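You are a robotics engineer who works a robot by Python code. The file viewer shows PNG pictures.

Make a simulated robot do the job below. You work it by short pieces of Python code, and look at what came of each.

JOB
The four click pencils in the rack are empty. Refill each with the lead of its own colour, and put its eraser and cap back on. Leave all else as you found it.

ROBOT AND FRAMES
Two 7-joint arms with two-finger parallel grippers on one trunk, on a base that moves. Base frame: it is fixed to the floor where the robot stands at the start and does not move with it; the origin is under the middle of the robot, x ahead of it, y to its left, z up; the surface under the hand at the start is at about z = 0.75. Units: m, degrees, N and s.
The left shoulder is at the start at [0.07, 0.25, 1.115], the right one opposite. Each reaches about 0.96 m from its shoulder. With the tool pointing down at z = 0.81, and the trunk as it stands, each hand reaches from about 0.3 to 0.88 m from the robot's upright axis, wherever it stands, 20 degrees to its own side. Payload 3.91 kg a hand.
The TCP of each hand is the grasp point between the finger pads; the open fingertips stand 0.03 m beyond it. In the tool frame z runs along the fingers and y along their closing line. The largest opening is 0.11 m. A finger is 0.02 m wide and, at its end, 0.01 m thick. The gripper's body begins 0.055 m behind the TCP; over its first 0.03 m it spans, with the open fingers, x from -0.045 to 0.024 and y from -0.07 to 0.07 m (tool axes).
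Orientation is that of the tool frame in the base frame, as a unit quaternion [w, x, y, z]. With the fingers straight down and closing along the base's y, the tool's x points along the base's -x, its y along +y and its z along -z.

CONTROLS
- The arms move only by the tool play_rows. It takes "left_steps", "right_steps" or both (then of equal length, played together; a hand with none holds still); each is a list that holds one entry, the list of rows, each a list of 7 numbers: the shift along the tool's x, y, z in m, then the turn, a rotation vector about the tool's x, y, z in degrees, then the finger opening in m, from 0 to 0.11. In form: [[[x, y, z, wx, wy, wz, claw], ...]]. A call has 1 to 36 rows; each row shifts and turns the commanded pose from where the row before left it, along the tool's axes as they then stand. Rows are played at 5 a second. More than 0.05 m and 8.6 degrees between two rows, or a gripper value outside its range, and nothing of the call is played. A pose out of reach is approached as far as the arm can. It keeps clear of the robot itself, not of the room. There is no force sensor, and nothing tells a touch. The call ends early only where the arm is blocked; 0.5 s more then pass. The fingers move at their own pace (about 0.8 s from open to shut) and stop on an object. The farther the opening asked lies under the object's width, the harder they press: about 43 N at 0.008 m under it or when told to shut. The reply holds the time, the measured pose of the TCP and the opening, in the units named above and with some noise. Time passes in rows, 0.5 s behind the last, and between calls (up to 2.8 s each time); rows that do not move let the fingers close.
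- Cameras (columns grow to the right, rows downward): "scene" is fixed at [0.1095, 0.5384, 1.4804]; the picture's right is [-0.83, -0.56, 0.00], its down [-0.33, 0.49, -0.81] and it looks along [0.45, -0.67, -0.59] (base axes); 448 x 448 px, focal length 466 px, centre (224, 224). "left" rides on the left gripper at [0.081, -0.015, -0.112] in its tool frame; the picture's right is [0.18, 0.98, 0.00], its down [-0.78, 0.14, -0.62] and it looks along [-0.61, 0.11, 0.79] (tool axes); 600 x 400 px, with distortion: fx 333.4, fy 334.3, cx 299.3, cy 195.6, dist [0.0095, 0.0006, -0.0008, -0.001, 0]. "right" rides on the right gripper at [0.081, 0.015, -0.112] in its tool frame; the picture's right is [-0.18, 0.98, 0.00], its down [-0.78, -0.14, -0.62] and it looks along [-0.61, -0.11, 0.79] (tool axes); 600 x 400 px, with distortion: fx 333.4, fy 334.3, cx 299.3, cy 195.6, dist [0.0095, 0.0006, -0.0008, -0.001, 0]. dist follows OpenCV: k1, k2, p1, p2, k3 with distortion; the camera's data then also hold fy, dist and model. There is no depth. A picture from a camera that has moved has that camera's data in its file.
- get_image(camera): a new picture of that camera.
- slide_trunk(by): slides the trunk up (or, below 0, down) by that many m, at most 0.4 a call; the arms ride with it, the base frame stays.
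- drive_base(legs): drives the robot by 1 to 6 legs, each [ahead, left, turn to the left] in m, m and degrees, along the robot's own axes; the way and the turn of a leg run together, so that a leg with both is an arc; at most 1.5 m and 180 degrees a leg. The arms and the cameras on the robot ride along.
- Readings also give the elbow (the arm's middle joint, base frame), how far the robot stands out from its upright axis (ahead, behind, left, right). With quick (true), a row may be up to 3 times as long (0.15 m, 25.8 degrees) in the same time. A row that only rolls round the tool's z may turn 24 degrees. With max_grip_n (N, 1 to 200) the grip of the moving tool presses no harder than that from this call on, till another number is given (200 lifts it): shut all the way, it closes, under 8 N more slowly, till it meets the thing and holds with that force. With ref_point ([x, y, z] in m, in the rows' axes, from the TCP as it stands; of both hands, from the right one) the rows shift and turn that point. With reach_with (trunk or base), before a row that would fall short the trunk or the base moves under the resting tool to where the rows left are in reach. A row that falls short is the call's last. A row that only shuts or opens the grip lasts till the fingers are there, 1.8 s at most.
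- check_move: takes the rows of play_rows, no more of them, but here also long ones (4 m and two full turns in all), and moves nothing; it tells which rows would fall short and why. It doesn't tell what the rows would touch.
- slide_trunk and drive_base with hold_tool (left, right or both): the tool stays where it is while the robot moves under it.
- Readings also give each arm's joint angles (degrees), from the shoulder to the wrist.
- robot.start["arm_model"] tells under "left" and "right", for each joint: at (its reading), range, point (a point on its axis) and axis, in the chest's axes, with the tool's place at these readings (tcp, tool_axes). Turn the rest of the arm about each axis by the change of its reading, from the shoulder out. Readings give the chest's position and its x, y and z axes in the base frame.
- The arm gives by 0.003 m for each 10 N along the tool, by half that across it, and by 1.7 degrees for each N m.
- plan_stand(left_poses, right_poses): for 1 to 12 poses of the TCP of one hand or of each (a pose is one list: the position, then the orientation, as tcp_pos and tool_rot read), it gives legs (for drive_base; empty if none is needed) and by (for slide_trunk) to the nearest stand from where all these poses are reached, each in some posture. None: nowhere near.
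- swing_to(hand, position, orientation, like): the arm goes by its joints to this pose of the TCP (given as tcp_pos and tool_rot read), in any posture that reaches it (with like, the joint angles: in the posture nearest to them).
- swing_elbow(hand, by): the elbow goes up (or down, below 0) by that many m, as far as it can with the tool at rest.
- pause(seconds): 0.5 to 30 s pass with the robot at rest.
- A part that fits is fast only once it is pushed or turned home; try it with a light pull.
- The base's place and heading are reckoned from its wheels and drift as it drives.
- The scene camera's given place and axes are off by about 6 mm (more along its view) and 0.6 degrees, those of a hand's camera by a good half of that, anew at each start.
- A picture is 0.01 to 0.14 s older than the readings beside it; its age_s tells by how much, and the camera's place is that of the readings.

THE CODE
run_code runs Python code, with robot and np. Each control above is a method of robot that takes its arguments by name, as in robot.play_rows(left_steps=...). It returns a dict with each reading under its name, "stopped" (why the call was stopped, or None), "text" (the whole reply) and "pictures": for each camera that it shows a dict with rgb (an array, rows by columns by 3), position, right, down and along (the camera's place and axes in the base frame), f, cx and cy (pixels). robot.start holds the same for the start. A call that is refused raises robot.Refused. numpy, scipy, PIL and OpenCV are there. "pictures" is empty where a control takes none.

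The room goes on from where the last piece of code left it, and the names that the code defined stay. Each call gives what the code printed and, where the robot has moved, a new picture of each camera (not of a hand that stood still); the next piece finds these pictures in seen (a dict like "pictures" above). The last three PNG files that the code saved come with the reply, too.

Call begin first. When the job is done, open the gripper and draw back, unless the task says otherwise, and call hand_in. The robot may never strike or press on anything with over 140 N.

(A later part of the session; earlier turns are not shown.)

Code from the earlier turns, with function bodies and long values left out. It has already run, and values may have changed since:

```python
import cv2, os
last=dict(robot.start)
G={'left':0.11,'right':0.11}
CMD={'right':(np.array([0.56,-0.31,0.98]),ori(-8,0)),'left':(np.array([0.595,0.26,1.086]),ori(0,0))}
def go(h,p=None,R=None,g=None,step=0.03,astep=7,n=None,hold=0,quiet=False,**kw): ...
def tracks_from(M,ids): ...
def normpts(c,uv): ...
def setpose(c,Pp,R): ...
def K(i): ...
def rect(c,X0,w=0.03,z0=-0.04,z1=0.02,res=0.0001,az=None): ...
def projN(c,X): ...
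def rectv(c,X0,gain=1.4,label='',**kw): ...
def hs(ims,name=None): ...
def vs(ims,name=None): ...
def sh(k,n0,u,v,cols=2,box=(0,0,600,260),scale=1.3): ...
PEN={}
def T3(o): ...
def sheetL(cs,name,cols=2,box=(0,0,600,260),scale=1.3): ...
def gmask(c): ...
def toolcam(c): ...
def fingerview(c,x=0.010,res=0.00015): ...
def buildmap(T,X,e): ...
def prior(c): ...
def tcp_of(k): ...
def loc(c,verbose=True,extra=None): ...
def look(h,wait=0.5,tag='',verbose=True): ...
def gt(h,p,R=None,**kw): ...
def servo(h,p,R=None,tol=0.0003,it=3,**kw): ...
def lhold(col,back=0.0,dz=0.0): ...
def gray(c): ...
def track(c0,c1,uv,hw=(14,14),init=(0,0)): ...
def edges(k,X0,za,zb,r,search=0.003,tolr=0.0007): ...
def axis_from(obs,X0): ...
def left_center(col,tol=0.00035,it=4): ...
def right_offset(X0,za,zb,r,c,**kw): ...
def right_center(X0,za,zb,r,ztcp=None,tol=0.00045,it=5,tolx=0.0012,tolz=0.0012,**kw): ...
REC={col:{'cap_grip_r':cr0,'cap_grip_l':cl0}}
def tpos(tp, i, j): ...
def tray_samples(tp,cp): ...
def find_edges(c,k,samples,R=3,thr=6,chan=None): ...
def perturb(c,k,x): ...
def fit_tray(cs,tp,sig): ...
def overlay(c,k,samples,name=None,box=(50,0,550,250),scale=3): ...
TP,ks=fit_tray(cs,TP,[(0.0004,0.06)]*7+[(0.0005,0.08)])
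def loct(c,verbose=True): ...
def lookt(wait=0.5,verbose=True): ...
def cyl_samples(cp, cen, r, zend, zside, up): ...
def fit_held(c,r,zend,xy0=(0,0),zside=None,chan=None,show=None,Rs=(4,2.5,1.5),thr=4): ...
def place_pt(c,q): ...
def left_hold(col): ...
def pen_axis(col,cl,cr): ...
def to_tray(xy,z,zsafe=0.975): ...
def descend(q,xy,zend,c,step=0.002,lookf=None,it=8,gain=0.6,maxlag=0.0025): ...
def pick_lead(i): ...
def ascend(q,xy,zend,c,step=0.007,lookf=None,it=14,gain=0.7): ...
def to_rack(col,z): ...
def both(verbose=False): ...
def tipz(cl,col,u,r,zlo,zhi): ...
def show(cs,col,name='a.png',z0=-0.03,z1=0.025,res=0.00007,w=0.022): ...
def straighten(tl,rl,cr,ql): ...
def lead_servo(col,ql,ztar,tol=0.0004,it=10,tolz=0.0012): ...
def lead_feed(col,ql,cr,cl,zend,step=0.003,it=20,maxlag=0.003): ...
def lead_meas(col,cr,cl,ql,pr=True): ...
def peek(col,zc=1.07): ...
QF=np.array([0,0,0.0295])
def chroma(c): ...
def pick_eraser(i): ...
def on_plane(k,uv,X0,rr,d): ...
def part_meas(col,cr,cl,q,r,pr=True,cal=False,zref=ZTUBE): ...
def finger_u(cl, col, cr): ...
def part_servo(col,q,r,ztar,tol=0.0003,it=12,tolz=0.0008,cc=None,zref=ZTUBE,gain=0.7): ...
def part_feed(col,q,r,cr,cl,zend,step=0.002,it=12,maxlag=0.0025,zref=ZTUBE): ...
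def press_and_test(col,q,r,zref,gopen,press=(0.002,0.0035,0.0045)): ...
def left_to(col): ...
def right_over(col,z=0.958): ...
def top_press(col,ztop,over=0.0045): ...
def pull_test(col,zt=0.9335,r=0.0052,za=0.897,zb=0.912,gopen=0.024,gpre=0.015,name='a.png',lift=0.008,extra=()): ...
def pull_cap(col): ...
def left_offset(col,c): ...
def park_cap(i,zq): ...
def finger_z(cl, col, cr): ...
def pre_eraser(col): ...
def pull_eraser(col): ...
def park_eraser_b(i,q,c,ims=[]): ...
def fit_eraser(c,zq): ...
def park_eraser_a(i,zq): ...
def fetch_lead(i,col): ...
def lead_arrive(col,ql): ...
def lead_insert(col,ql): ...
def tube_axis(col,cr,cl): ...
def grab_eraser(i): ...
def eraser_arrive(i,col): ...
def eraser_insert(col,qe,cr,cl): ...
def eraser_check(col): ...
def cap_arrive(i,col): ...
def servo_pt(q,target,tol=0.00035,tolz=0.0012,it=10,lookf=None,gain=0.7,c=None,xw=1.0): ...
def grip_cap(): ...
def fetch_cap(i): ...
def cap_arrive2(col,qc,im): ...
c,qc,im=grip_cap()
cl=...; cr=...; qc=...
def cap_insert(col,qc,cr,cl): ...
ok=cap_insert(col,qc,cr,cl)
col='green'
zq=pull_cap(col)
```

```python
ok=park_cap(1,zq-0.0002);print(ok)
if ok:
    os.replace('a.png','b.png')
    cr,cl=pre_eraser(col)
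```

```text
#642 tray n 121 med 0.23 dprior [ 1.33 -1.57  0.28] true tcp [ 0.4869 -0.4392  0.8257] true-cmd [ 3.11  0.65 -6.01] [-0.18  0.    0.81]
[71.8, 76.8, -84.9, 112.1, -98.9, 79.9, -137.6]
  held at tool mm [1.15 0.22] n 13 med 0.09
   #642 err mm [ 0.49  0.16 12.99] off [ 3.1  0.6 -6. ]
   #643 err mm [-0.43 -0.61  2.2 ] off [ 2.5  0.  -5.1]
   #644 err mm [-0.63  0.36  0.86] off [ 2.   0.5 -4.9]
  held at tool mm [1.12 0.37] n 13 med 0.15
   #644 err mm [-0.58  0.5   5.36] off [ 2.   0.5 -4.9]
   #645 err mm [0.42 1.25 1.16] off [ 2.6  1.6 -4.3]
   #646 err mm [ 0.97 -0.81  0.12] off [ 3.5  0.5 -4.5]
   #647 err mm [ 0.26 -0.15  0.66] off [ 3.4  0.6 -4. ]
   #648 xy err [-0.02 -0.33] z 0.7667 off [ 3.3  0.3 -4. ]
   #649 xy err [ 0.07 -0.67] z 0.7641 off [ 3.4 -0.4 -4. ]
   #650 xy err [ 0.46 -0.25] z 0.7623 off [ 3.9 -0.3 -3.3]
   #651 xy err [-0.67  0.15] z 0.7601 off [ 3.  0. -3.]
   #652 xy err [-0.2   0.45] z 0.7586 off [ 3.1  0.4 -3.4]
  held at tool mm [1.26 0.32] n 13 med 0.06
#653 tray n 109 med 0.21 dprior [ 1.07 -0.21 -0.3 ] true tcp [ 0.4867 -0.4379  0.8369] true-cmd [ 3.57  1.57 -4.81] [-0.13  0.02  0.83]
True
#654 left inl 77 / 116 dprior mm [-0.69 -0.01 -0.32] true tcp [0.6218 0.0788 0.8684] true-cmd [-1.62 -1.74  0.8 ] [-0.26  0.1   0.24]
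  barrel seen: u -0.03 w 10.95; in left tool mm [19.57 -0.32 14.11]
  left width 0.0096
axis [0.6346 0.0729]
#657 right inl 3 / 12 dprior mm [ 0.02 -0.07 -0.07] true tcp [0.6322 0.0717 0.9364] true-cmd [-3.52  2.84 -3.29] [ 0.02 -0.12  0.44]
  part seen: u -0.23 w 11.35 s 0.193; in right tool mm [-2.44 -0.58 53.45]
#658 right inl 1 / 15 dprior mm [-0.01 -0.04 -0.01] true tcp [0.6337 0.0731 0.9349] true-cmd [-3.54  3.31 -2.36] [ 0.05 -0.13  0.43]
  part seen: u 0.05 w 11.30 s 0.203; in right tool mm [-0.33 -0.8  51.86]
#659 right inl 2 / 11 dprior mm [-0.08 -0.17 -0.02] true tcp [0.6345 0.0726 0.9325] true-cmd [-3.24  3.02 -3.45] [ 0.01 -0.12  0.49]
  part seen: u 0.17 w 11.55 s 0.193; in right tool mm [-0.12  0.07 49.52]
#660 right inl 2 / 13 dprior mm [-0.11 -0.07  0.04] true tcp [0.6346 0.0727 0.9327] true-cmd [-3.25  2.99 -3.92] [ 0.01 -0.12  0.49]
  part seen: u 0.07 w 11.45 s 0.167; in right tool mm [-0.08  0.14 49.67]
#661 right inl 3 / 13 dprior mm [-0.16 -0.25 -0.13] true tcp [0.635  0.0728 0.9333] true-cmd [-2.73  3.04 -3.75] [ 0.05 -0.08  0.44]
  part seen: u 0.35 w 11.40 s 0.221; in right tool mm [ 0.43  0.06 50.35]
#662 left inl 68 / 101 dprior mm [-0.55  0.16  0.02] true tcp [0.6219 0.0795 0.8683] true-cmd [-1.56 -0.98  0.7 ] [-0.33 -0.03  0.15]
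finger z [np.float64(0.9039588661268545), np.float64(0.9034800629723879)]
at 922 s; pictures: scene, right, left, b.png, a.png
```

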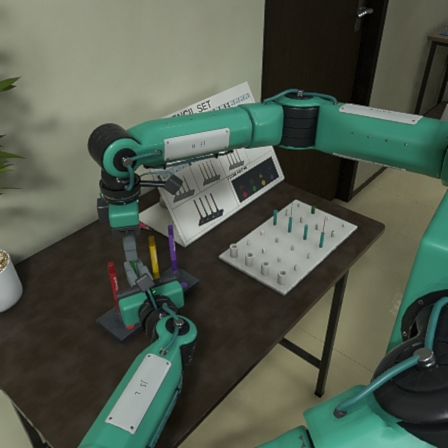

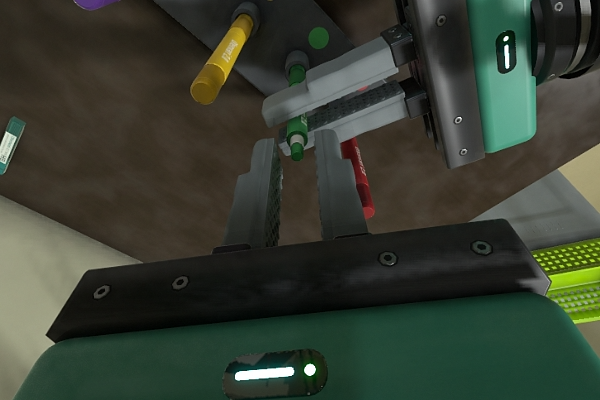

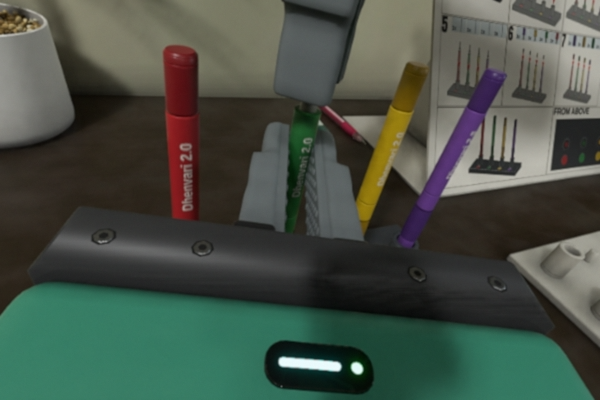

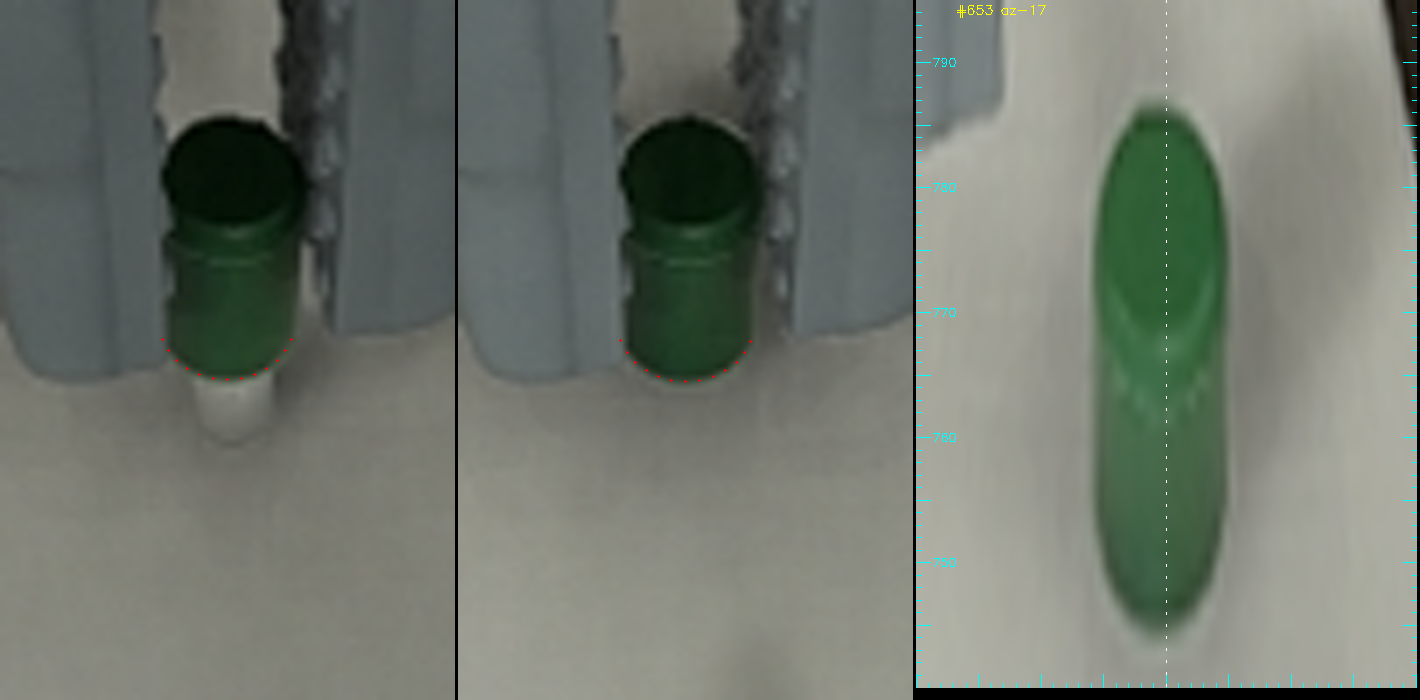

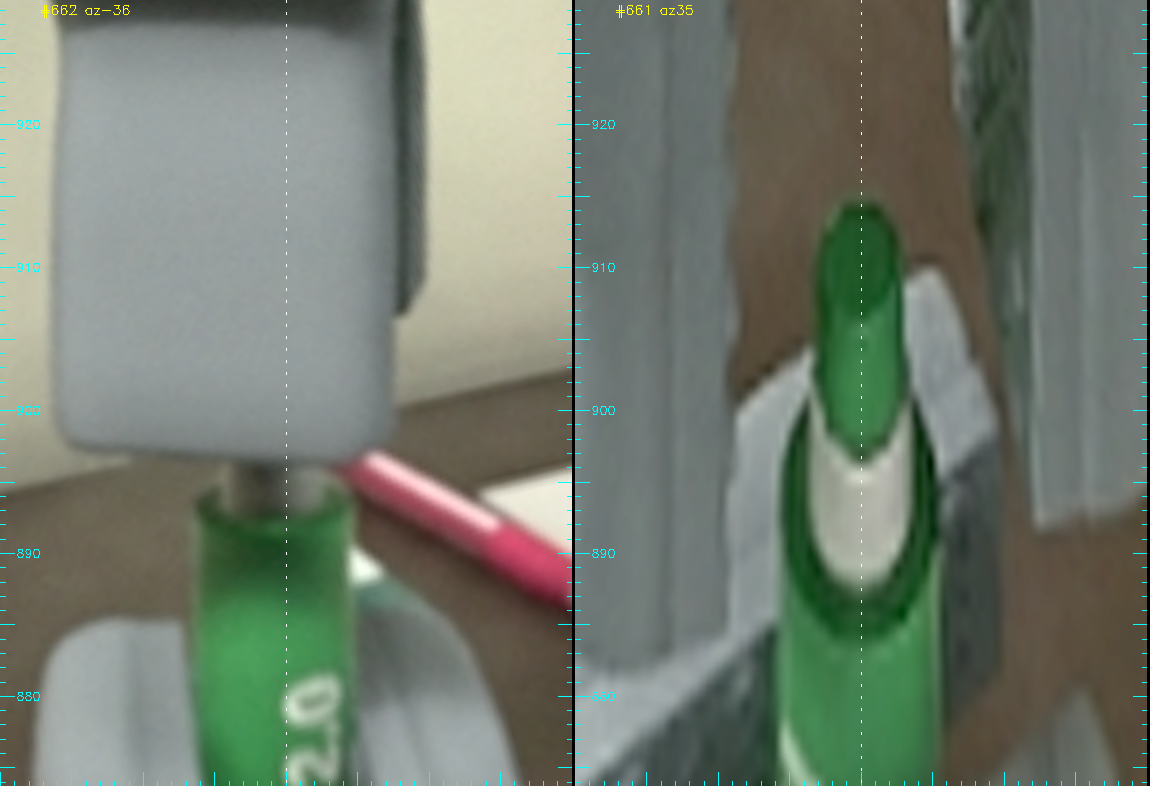

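```python
TP[0]-=0.0009;TP[1]+=0.0008
zq=pull_eraser(col);print(zq)
```

```text
width 0.0051
#667 right inl 1 / 14 dprior mm [0.67 0.05 0.25] true tcp [0.6353 0.0736 0.9555] true-cmd [-2.5   3.84 -2.64] [-0.2   0.11  0.46]
#668 left inl 72 / 115 dprior mm [-0.49 -0.16 -0.  ] true tcp [0.6219 0.0792 0.8683] true-cmd [-1.56 -1.3   0.72] [-0.32 -0.01  0.16]
stem tip z 0.9160, finger z [0.9249 0.9253] by grip 0.0392 by tcp 0.0394
0.03824438878358294
at 930 s; pictures: scene, right, a.png
```

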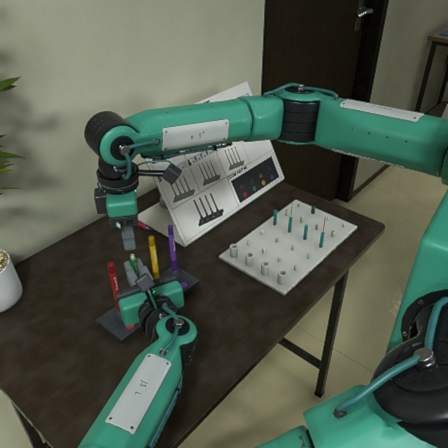

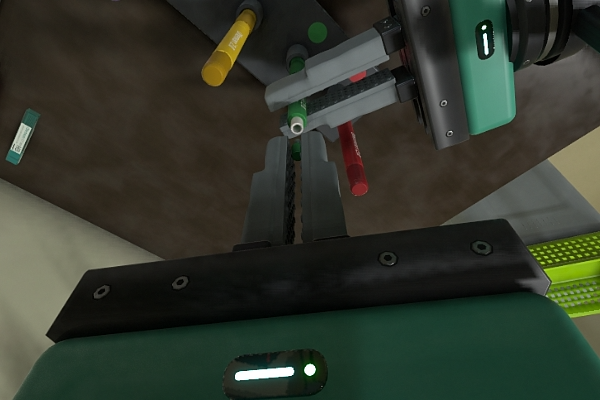

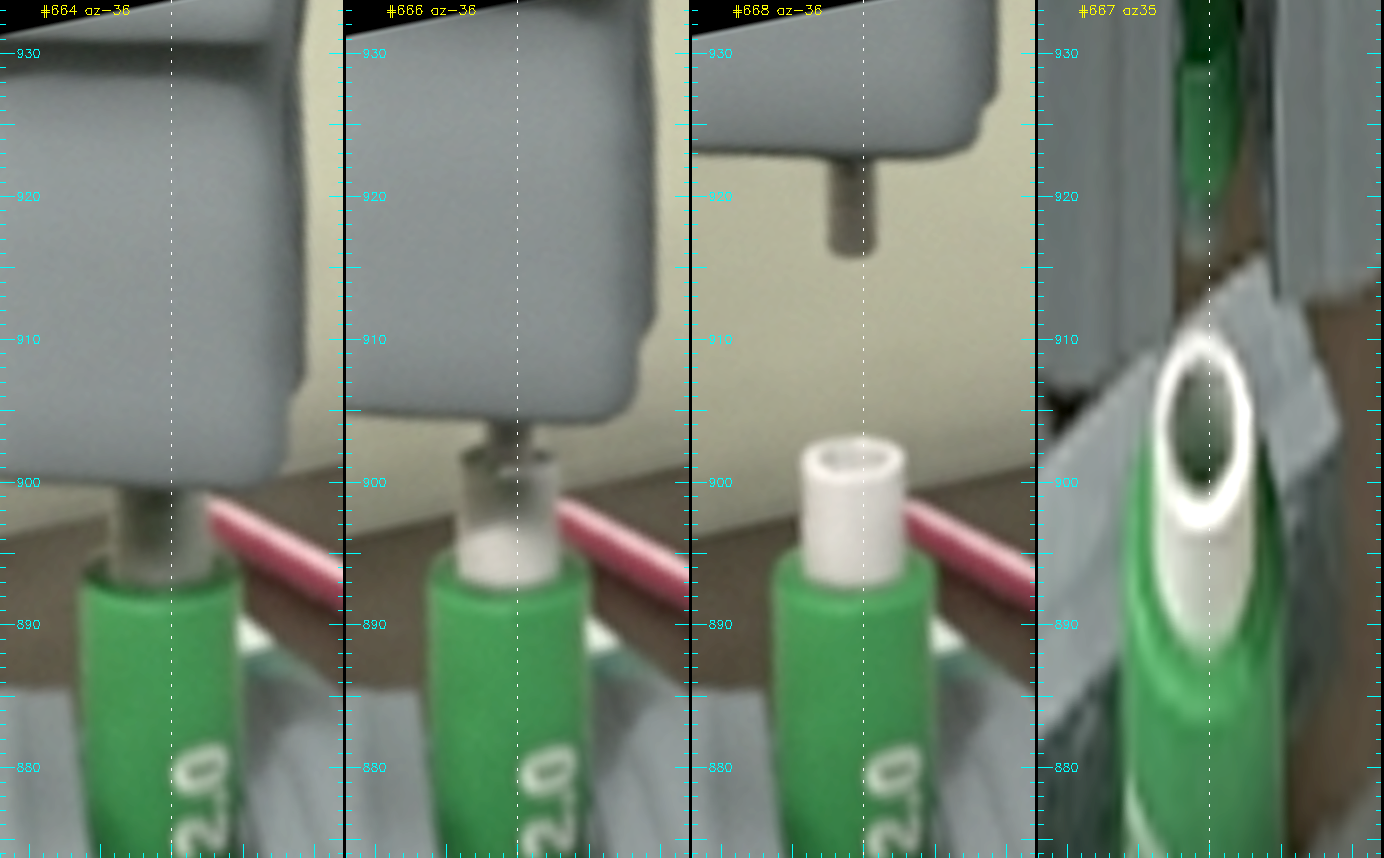

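```python
cr,q,ok=park_eraser_a(1,0.0383);print(q,ok)
```

```text
#669 tray n 121 med 0.12 dprior [-0.5   0.06 -0.25] true tcp [ 0.4891 -0.3856  0.8431] true-cmd [-0.39 -0.11 -2.73] [0.04 0.04 0.92]
  held at tool mm [0.63 0.43] n 9 med 0.09
  held at tool mm [0.55 0.04] n 12 med 0.06
   #669 err mm [-2.48 -0.49 24.77] off [-0.4 -0.1 -2.7]
   #670 err mm [ 0.59 -0.57  2.76] off [ 1.  -0.5 -2.5]
   #671 err mm [-0.24  0.67  1.06] off [ 0.5  0.3 -2.2]
   #671 err mm [-0.24  0.67  5.56] off [ 0.5  0.3 -2.2]
   #672 err mm [0.99 0.31 0.79] off [ 1.6  0.4 -2. ]
   #673 err mm [-0.03  0.3  -0.38] off [ 1.3  0.6 -2.6]
   #674 xy err [0.07 0.45] z 0.7736 off [ 1.4  0.9 -2.1]
   #675 xy err [-0.04 -0.14] z 0.7709 off [ 1.3  0.6 -2.9]
   #676 xy err [ 0.23 -0.13] z 0.7684 off [ 1.5  0.6 -3.3]
  held at tool mm [0.66 0.26] n 9 med 0.06
#677 tray n 108 med 0.19 dprior [0.97 0.09 0.38] true tcp [ 0.4925 -0.385   0.8275] true-cmd [ 2.31  0.87 -2.54] [0.05 0.11 0.94]
[0.0006 0.0002 0.0383] True
at 951 s; pictures: scene, right, left, a.png
```

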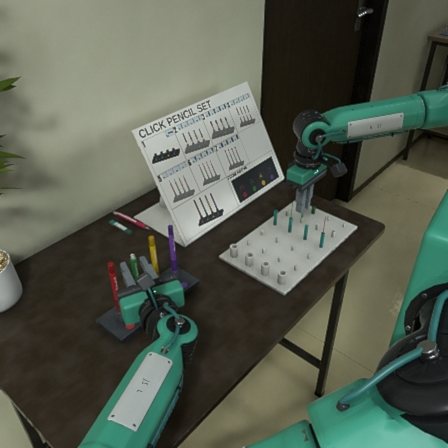

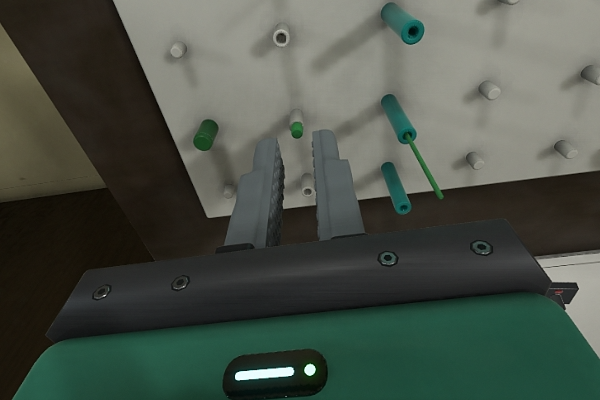

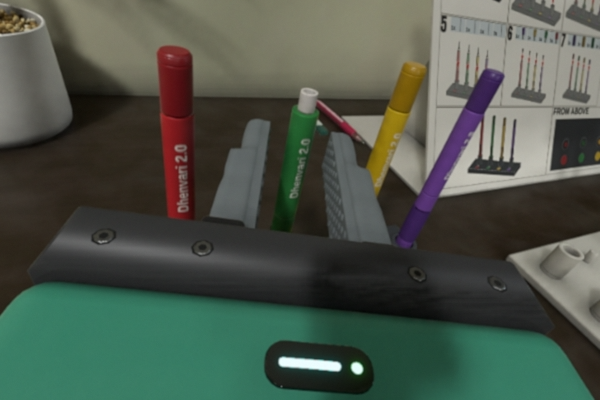

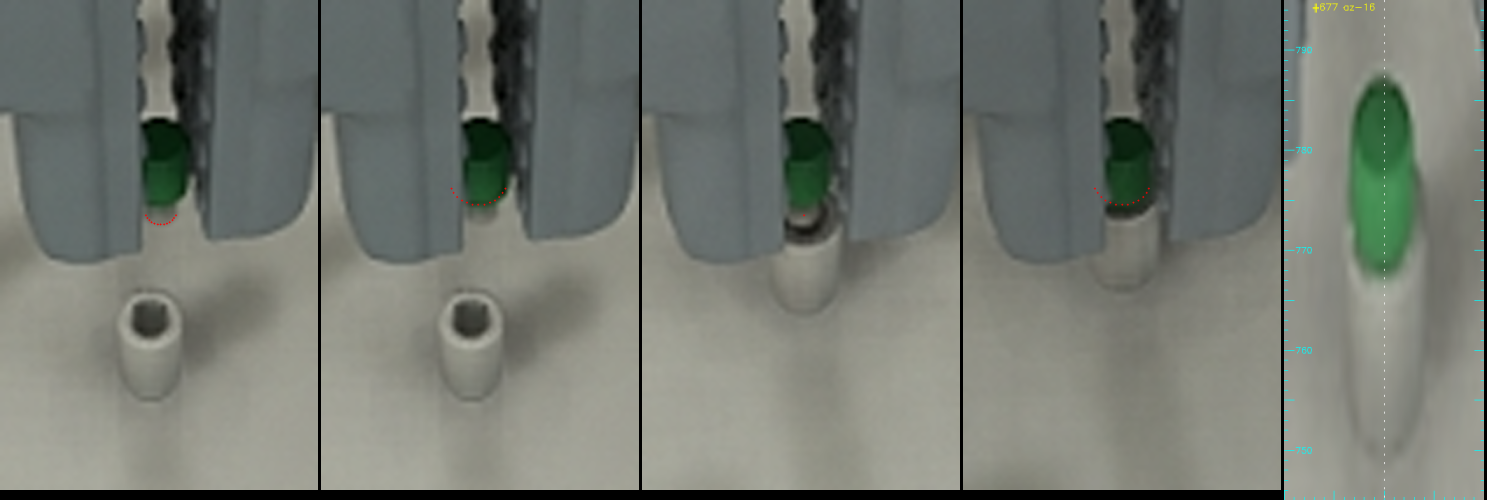

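```python
OFFR=np.array([-0.0028,0.0025,-0.0035])
ql=fetch_lead(1,col);print(ql)
if ql is not None: cr,cl,tl,rl=lead_arrive(col,ql)
```

```text
#678 err mm [-1.95  0.14 13.55] off [ 0.4  1.  -3.5]
   #679 err mm [-0.66 -0.55  1.16] off [ 0.4  0.4 -3.7]
   #680 err mm [ 0.21 -1.02  3.35] off [ 1.2 -0.1 -3.5]
   #681 err mm [ 0.61 -0.67  1.21] off [ 1.8 -0.4 -2.6]
   #682 err mm [ 0.13  0.44 -0.19] off [ 1.7  0.2 -3.2]
   #683 err mm [-0.33  0.24 -0.33] off [ 1.3  0.3 -3.3]
#684 tray n 100 med 0.21 dprior [0.26 0.27 0.24] true tcp [ 0.4971 -0.3305  0.8474] true-cmd [ 1.18  0.83 -3.12] [-0.3   0.03  0.99]
width 0.0012
   #685 xy err [-0.09  0.08] z 0.7662 off [ 1.1  0.9 -1.9]
   #686 xy err [ 0.45 -0.37] z 0.7723 off [ 1.6  0.6 -2.8]
   #687 xy err [-0.53 -0.72] z 0.7784 off [ 0.7 -0.1 -3.7]
   #688 xy err [-0.97  0.5 ] z 0.7867 off [ 0.2  0.3 -2.4]
   #689 xy err [-0.81  0.5 ] z 0.7932 off [-0.   0.6 -2.9]
   #690 xy err [ 0.53 -0.06] z 0.8002 off [ 0.6  0.3 -3. ]
   #691 xy err [0.14 0.11] z 0.8071 off [ 0.6  0.4 -2.8]
#692 tray n 121 med 0.19 dprior [0.4 0.2 0.2] true tcp [ 0.4976 -0.33    0.9495] true-cmd [ 0.7   1.28 -4.86] [0.03 0.21 1.02]
[0.     0.     0.0894]
#693 left inl 63 / 104 dprior mm [ 0.11  0.39 -0.31] true tcp [0.6212 0.0788 0.8686] true-cmd [-2.27 -1.64  0.98] [-0.35  0.04  0.27]
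  barrel seen: u 0.17 w 10.95; in left tool mm [19.37 -0.34 14.73]
  left width 0.0096
#694 right inl 4 / 24 dprior mm [-0.28 -0.05 -0.12] true tcp [0.6335 0.0728 1.0082] true-cmd [-3.55  3.21 -2.44] [-0.16 -0.1   0.45]
#695 left inl 66 / 108 dprior mm [-0.04 -0.21 -0.7 ] true tcp [0.6221 0.0788 0.8688] true-cmd [-1.38 -1.65  1.21] [-0.13  0.12  0.18]
   #694 L: tube -0.63 lead -0.85 (w 1.8) tilt 0.0 | R: tube 0.20 lead -1.18 (w 2.4) | dxy [-1.    0.99] ztip 0.9189 left 0.9190 off [-3.5  3.2 -2.4]
   #696 L: tube -0.70 lead -0.08 (w 1.8) tilt 0.1 | R: tube 0.27 lead 1.47 (w 1.9) | dxy [ 0.49 -1.14] ztip 0.9091 left 0.9099 off [-3.2  1.7 -2.2]
at 988 s; pictures: scene, right, left, b.png, a.png
```

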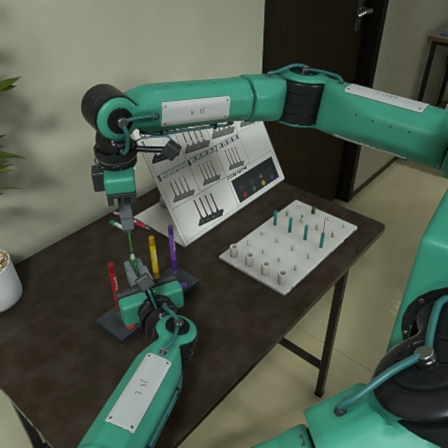

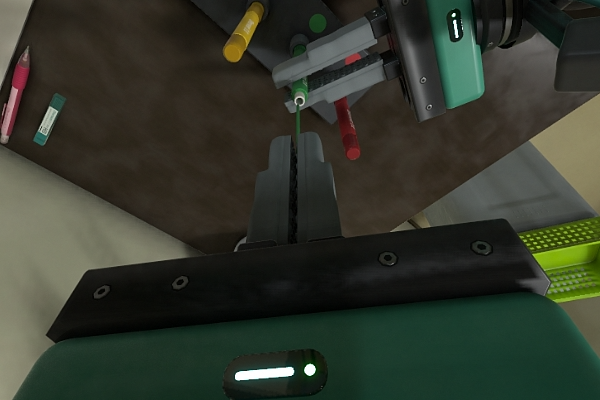

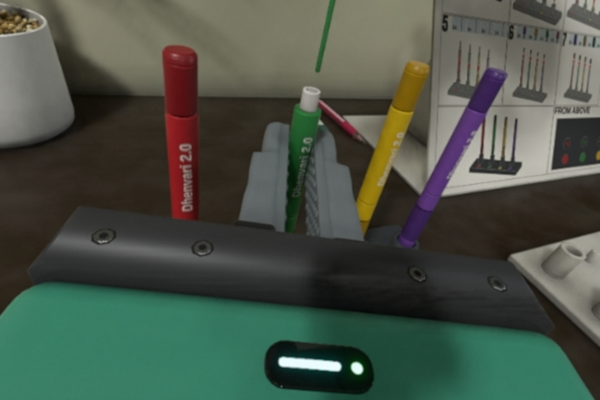

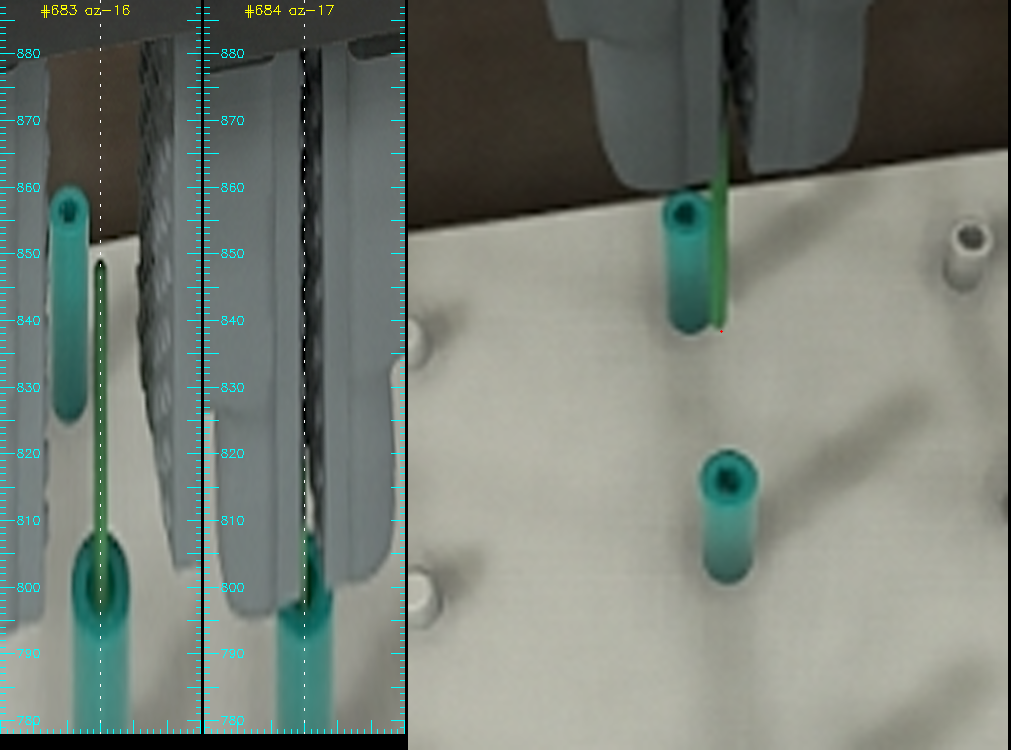

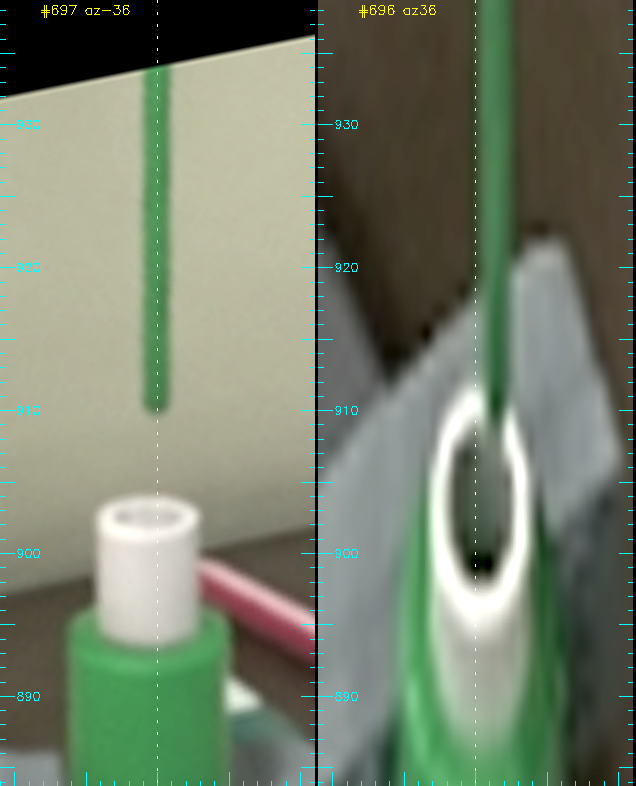

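```python
print(lead_insert(col,ql))
```

```text
#698 L: tube -0.73 lead -0.13 (w 1.8) tilt 0.1 | R: tube 0.30 lead 1.47 (w 1.9) | dxy [ 0.49 -1.11] ztip 0.9092 left 0.9099 off [-3.1  1.8 -2.1]
   #700 L: tube -0.35 lead 0.17 (w 1.8) tilt 0.2 | R: tube -0.08 lead -0.13 (w 2.4) | dxy [-0.49 -0.29] ztip 0.9044 left nan off [-4.2  1.8 -2.9]
   #702 L: tube -0.58 lead -1.15 (w 1.8) tilt 0.1 | R: tube -0.28 lead -0.80 (w 2.3) | dxy [0.04 0.68] ztip 0.9046 left nan off [-4.1  2.7 -2.8]
   #704 L: tube -0.33 lead -0.18 (w 1.8) tilt 0.2 | R: tube -0.45 lead -0.18 (w 2.1) | dxy [ 0.11 -0.26] ztip 0.9054 left nan off [-4.2  2.3 -2. ]
   #706 L: tube -0.58 lead -0.25 (w 1.8) tilt 0.2 | R: tube 0.35 lead 0.37 (w 2.1) | dxy [-0.26 -0.21] ztip 0.9029 left nan off [-3.8  1.7 -3.6]
   #708 L: tube -0.58 lead -0.80 (w 1.8) tilt 0.2 | R: tube -0.00 lead -0.18 (w 2.1) | dxy [0.04 0.25] ztip 0.9047 left nan off [-3.5  2.6 -2.9]
   #710 L: tube -0.50 lead -0.65 (w 1.8) tilt 0.1 | R: tube -0.13 lead -1.23 (w 2.3) | dxy [-0.82  0.78] ztip 0.9015 left nan off [-4.8  3.1 -4.1]
   #712 L: tube -0.48 lead -1.43 (w 1.8) tilt 0.2 | R: tube 0.20 lead -0.30 (w 2.2) | dxy [0.39 0.89] ztip 0.9010 left nan off [-4.2  3.3 -2.6]
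   #714 L: tube -0.50 lead -0.98 (w 1.8) tilt 0.1 | R: tube -0.35 lead -0.03 (w 2.3) | dxy [0.69 0.09] ztip 0.8984 left nan off [-3.7  3.6 -3.3]
   #716 L: tube -0.58 lead -0.48 (w 1.8) tilt 0.1 | R: tube -0.05 lead 0.65 (w 2.0) | dxy [ 0.52 -0.5 ] ztip 0.8947 left nan off [-3.1  2.8 -2.9]
   #718 L: tube -0.58 lead -0.35 (w 1.8) tilt 0.1 | R: tube -0.25 lead -0.10 (w 2.0) | dxy [-0.07 -0.23] ztip 0.8896 left nan off [-3.6  2.9 -4. ]
   #720 L: tube -0.53 lead -0.10 (w 1.8) tilt 0.3 | R: tube 0.12 lead 0.07 (w 2.0) | dxy [-0.42 -0.22] ztip 0.8876 left nan off [-3.5  2.7 -2. ]
   #722 L: tube -0.48 lead 0.70 (w 1.8) tilt 0.1 | R: tube 0.52 lead 0.85 (w 2.0) | dxy [-0.74 -0.92] ztip 0.8828 left nan off [-3.5  1.8 -2.8]
   #724 L: tube -0.43 lead 0.02 (w 1.9) tilt 0.2 | R: tube 0.37 lead -0.18 (w 2.0) | dxy [-0.87  0.07] ztip 0.8780 left nan off [-4.2  2.3 -3.6]
   #726 L: tube -0.58 lead -0.83 (w 1.9) tilt 0.1 | R: tube 0.22 lead 0.25 (w 2.0) | dxy [0.23 0.14] ztip 0.8760 left nan off [-4.7  1.8 -1.7]
   #728 L: tube -0.68 lead -1.40 (w 1.8) tilt 0.2 | R: tube -0.10 lead 0.23 (w 2.0) | dxy [0.91 0.24] ztip 0.8712 left nan off [-3.6  2.5 -2.4]
   #730 L: tube -0.53 lead -0.20 (w 1.8) tilt 0.2 | R: tube 0.22 lead 0.78 (w 2.0) | dxy [ 0.2  -0.55] ztip 0.8669 left nan off [-3.4  1.9 -2.7]
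True
at 1011 s; pictures: scene, right, left, a.png
```

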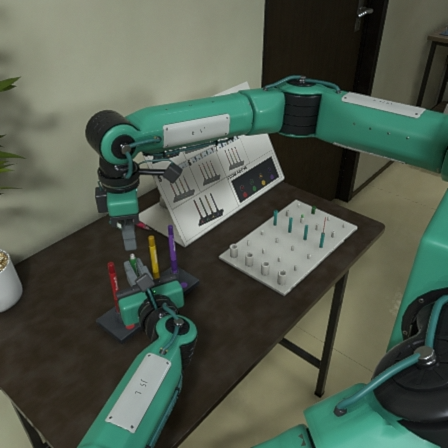

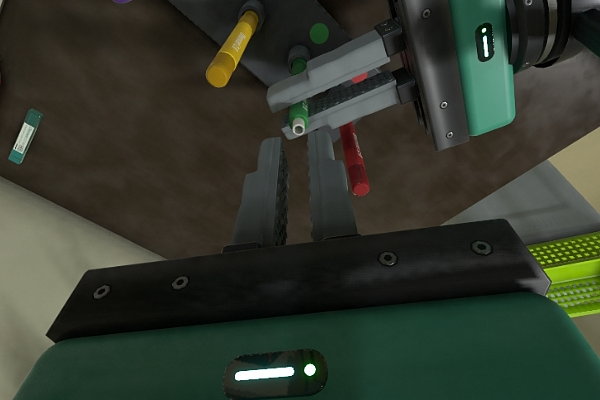

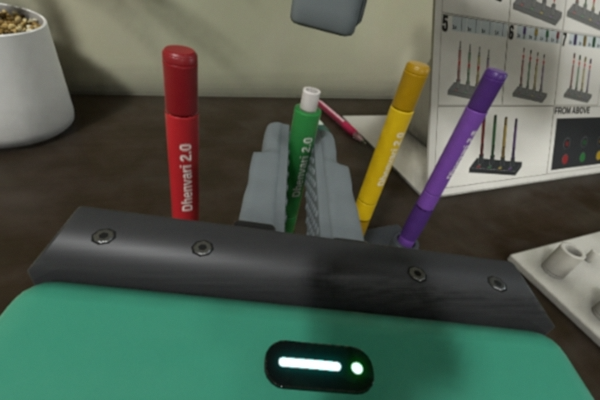

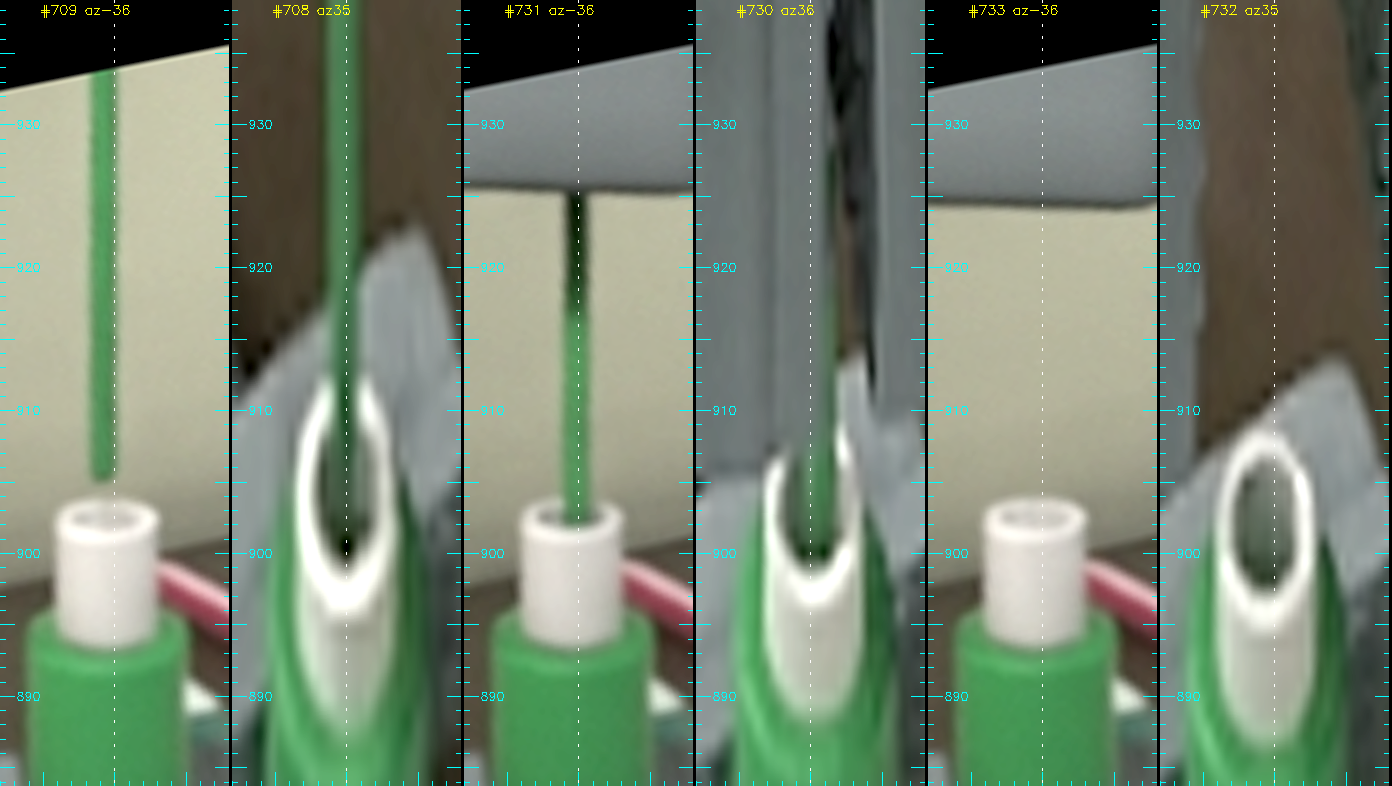

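```python
def pick_eraser(i):
    so=tpos(TP,i,0)
    to_tray(so,0.774+0.0295+0.022)
    c,ok=servo_pt(QF,np.r_[so,0.786],tol=0.001,tolz=0.002,it=3)
    c,ok=servo_pt(QF,np.r_[so,0.7757],tol=0.0004,tolz=0.0005,it=16,c=c)
    return c,ok
o=eraser_arrive(1,col)
if o: qe,cr,cl=o;print(qe,finger_z(cl,col,cr))
```

```text
#734 err mm [ 1.5   0.72 11.76] off [ 3.   1.4 -1.7]
   #735 err mm [-0.11 -1.02  1.17] off [ 2.4  0.1 -1.8]
   #736 err mm [-0.32  0.1   1.04] off [ 2.2  0.5 -1.9]
   #736 err mm [-0.32  0.1  11.34] off [ 2.2  0.5 -1.9]
   #737 err mm [-0.91 -0.25 -0.31] off [ 1.4  0.3 -3.3]
   #738 err mm [ 0.33 -0.61  0.56] off [ 1.9 -0.3 -2.7]
   #739 err mm [ 0.29 -0.6   0.54] off [ 2.1 -0.7 -2.3]
   #740 err mm [-0.    0.52  0.35] off [ 2.1  0.  -2.1]
   #741 err mm [-0.04 -0.16 -0.15] off [ 2.  -0.3 -2.4]
#742 tray n 108 med 0.19 dprior [ 0.93 -0.16 -0.05] true tcp [ 0.4912 -0.3848  0.8045] true-cmd [ 2.31 -0.07 -2.9 ] [0.08 0.13 0.98]
width 0.0052
   #743 xy err [-0.22  0.03] z 0.7708 off [ 2.1 -0.1 -3.4]
   #744 xy err [-0.18 -0.  ] z 0.7751 off [ 1.9 -0.1 -3.1]
   #745 xy err [-0.23  0.2 ] z 0.7779 off [ 1.8  0.1 -3.3]
#746 tray n 119 med 0.19 dprior [ 0.22 -0.23 -0.42] true tcp [ 0.4905 -0.3832  0.8381] true-cmd [ 1.32  1.5  -2.25] [0.11 0.11 0.98]
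  held at tool mm [-0.34  0.28] n 10 med 0.15
  held at tool mm [-0.37 -0.  ] n 13 med 0.06
True
#747 left inl 74 / 107 dprior mm [-0.97 -0.66 -0.14] true tcp [0.6215 0.0791 0.8685] true-cmd [-1.92 -1.41  0.86] [-0.25  0.13  0.22]
  barrel seen: u -0.20 w 11.00; in left tool mm [19.52 -0.36 14.55]
  left width 0.0099
#748 right inl 1 / 14 dprior mm [-0.13 -0.4  -0.1 ] true tcp [0.6327 0.0703 0.951 ] true-cmd [-4.31  0.75 -3.52] [0.21 0.01 0.42]
#749 left inl 67 / 99 dprior mm [-0.47 -0.84  0.47] true tcp [0.6213 0.0798 0.8682] true-cmd [-2.14 -0.73  0.54] [-0.28 -0.09  0.16]
   cal dR -0.05 dL 0.13
   #748 L: pen -0.90 part 1.85 (w 3.2) | R: pen -1.03 (w 11.4) part 0.23 | dxy [-1.27 -2.47] ztip 0.9138 left 0.9139 fb 12.50 off [-4.3  0.7 -3.5]
   #748 L: pen -0.90 part 1.85 (w 3.2) | R: pen -1.03 (w 11.4) part 0.23 | dxy [-1.27 -2.47] ztip 0.9138 left 0.9139 fb 12.50 off [-4.3  0.7 -3.5]
   #750 L: pen -0.85 part 0.02 (w 3.3) | R: pen -1.40 (w 11.3) part -1.54 | dxy [-0.86 -0.45] ztip 0.9103 left 0.9100 fb 12.77 off [-5.1  1.3 -2.6]
   #752 L: pen -0.83 part -1.38 (w 3.1) | R: pen -1.20 (w 11.5) part -1.56 | dxy [0.16 0.56] ztip 0.9084 left 0.9079 fb 12.87 off [-4.8  1.6 -2.6]
[-0.0004  0.0001  0.0372] [np.float64(0.9156657792273037), np.float64(0.915252067981209)]
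at 1052 s; pictures: scene, right, left, a.png
```

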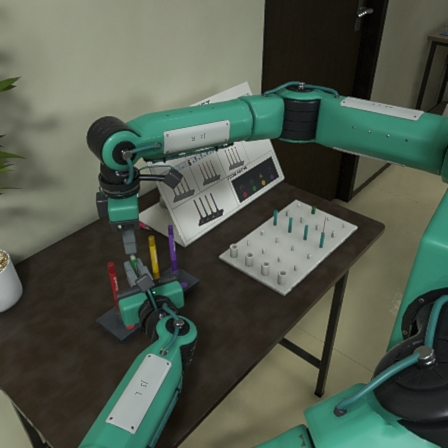

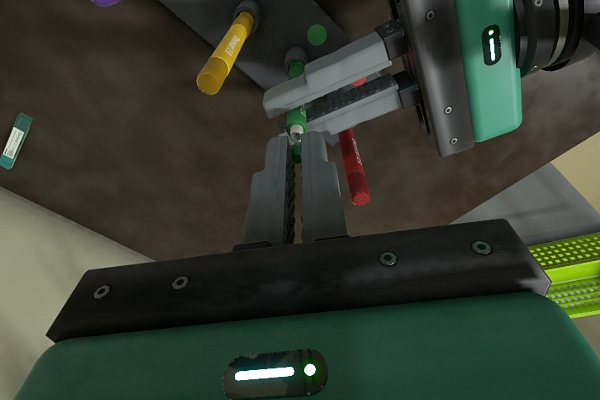

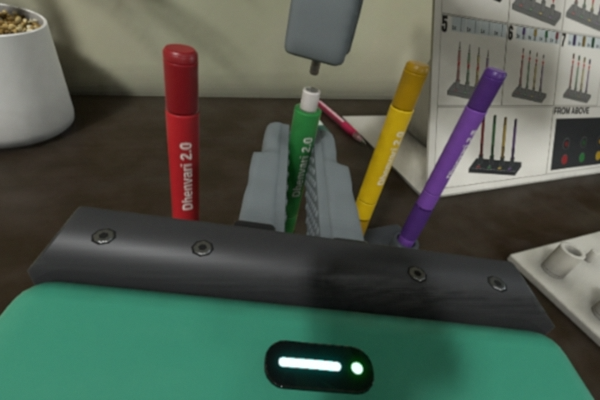

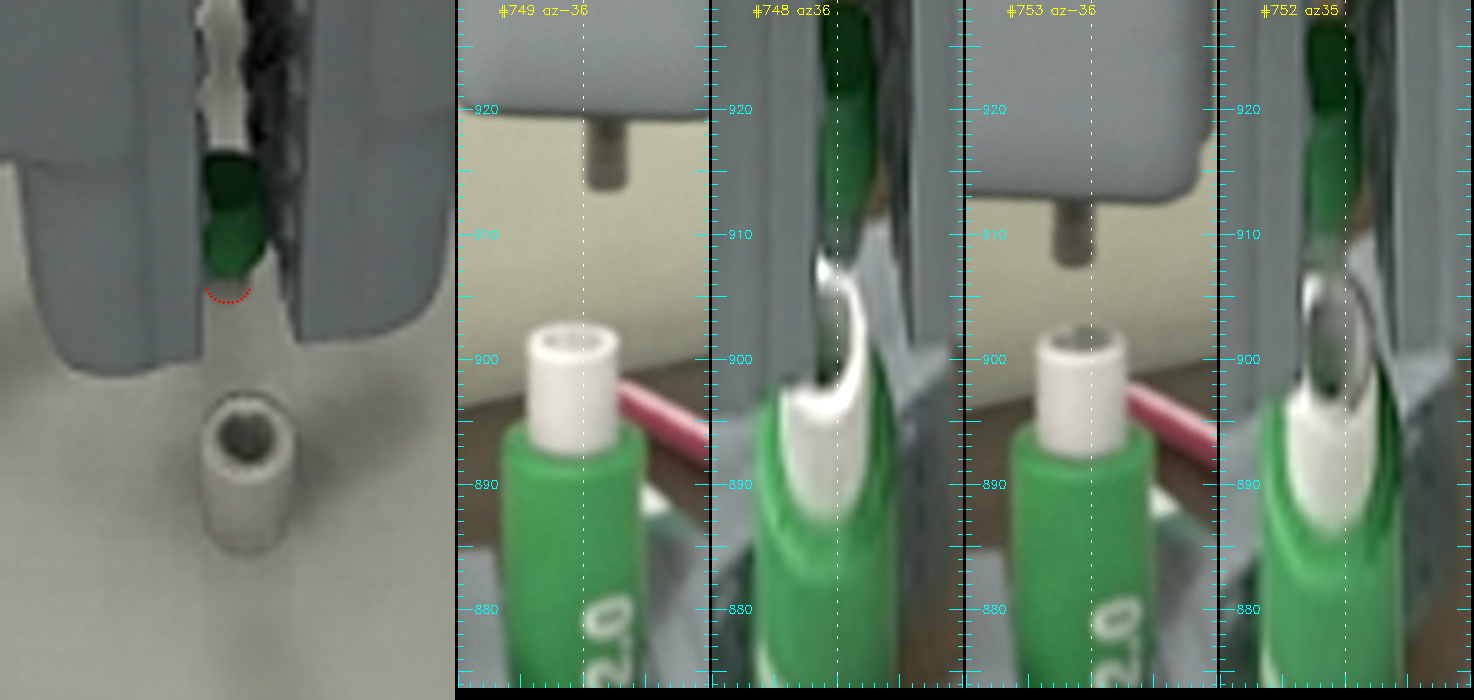

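```python
ok=eraser_insert(col,qe,cr,cl);print(ok)
if ok: o=eraser_check(col)
```

```text
#752 L: pen -0.83 part -1.38 (w 3.1) | R: pen -1.20 (w 11.5) part -1.56 | dxy [0.16 0.56] ztip 0.9084 left 0.9079 fb 12.87 off [-4.8  1.6 -2.6]
   #754 L: pen -0.88 part -1.50 (w 3.2) | R: pen -0.80 (w 11.6) part -1.64 | dxy [-0.19  0.9 ] ztip 0.9048 left nan fb 12.85 off [-4.6  2.2 -2.5]
   #756 L: pen -0.93 part -0.63 (w 3.1) | R: pen -0.28 (w 11.3) part -0.14 | dxy [-0.14 -0.27] ztip 0.9054 left nan fb 12.77 off [-4.   1.6 -1.1]
   #758 L: pen -0.78 part -1.30 (w 3.1) | R: pen -1.05 (w 11.3) part -1.38 | dxy [0.16 0.53] ztip 0.9031 left nan fb 12.80 off [-4.1  2.8 -2. ]
   #760 L: pen -0.73 part -1.68 (w 3.1) | R: pen -0.83 (w 11.3) part -1.24 | dxy [0.45 0.84] ztip 0.9037 left nan fb 12.87 off [-4.   3.  -1.4]
   #762 L: pen -0.73 part -1.35 (w 3.1) | R: pen -0.83 (w 11.4) part -0.55 | dxy [0.77 0.21] ztip 0.9030 left nan fb 12.75 off [-4.   2.5 -2.1]
   #764 L: pen -0.85 part -0.93 (w 3.1) | R: pen -0.55 (w 11.2) part -0.42 | dxy [ 0.18 -0.04] ztip 0.9042 left nan fb 12.82 off [-3.3  2.7 -1.3]
   #766 L: pen -0.78 part -0.13 (w 0.0) | R: pen -0.63 (w 11.4) part -0.34 | dxy [-0.31 -0.58] ztip 0.9003 left nan fb 12.82 off [-3.5  2.3 -3.2]
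   #768 L: pen -0.60 part -0.43 (w 0.0) | R: pen -1.20 (w 11.5) part -2.03 | dxy [-0.86  0.41] ztip 0.8995 left nan fb 12.82 off [-4.9  3.3 -2. ]
   #770 L: pen -0.83 part -0.58 (w 0.0) | R: pen -0.35 (w 11.3) part -0.30 | dxy [-0.17 -0.19] ztip 0.8968 left nan fb 12.82 off [-4.1  2.2 -2.8]
   #772 L: pen -0.75 part -0.53 (w 0.0) | R: pen -0.05 (w 11.2) part 0.73 | dxy [ 0.47 -0.62] ztip 0.8961 left nan fb 12.82 off [-3.1  1.7 -2.1]
   #774 L: pen -0.30 part -0.08 (w 0.0) | R: pen -0.10 (w 11.2) part 0.25 | dxy [ 0.11 -0.36] ztip 0.8957 left nan fb 12.82 off [-3.7  1.7  0. ]
True
   press: tip z 0.9098 lag 2.9 mm [0.1 0.2]
   press: tip z 0.9092 lag 4.1 mm [-1.1 -0.3]
axis [0.633  0.0718]
#786 right inl 3 / 11 dprior mm [ 0.5  -0.28  0.13] true tcp [0.633  0.0729 0.9371] true-cmd [-3.06  2.21 -2.25] [0.04 0.1  0.39]
  part seen: u -0.18 w 11.45 s 0.144; in right tool mm [ 0.69 -0.7  54.11]
#787 right inl 3 / 11 dprior mm [ 0.47 -0.24  0.21] true tcp [0.6327 0.0723 0.9339] true-cmd [-3.35  2.28 -2.97] [0.01 0.09 0.45]
  part seen: u 0.37 w 10.55 s 0.137; in right tool mm [ 0.13 -0.99 50.9 ]
#788 right inl 2 / 15 dprior mm [ 0.29 -0.03  0.09] true tcp [0.6339 0.0715 0.9349] true-cmd [-2.56  2.05 -2.02] [0.1  0.03 0.37]
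  part seen: u 0.80 w 10.50 s 0.111; in right tool mm [ 0.59 -0.02 51.93]
#789 right inl 1 / 9 dprior mm [ 0.54 -0.21  0.03] true tcp [0.633  0.0721 0.9346] true-cmd [-3.25  2.92 -1.59] [0.14 0.08 0.44]
  part seen: u -0.00 w 10.50 s 0.148; in right tool mm [ 0.18 -0.37 51.62]
at 1099 s; pictures: scene, right, left, b.png, a.png
```

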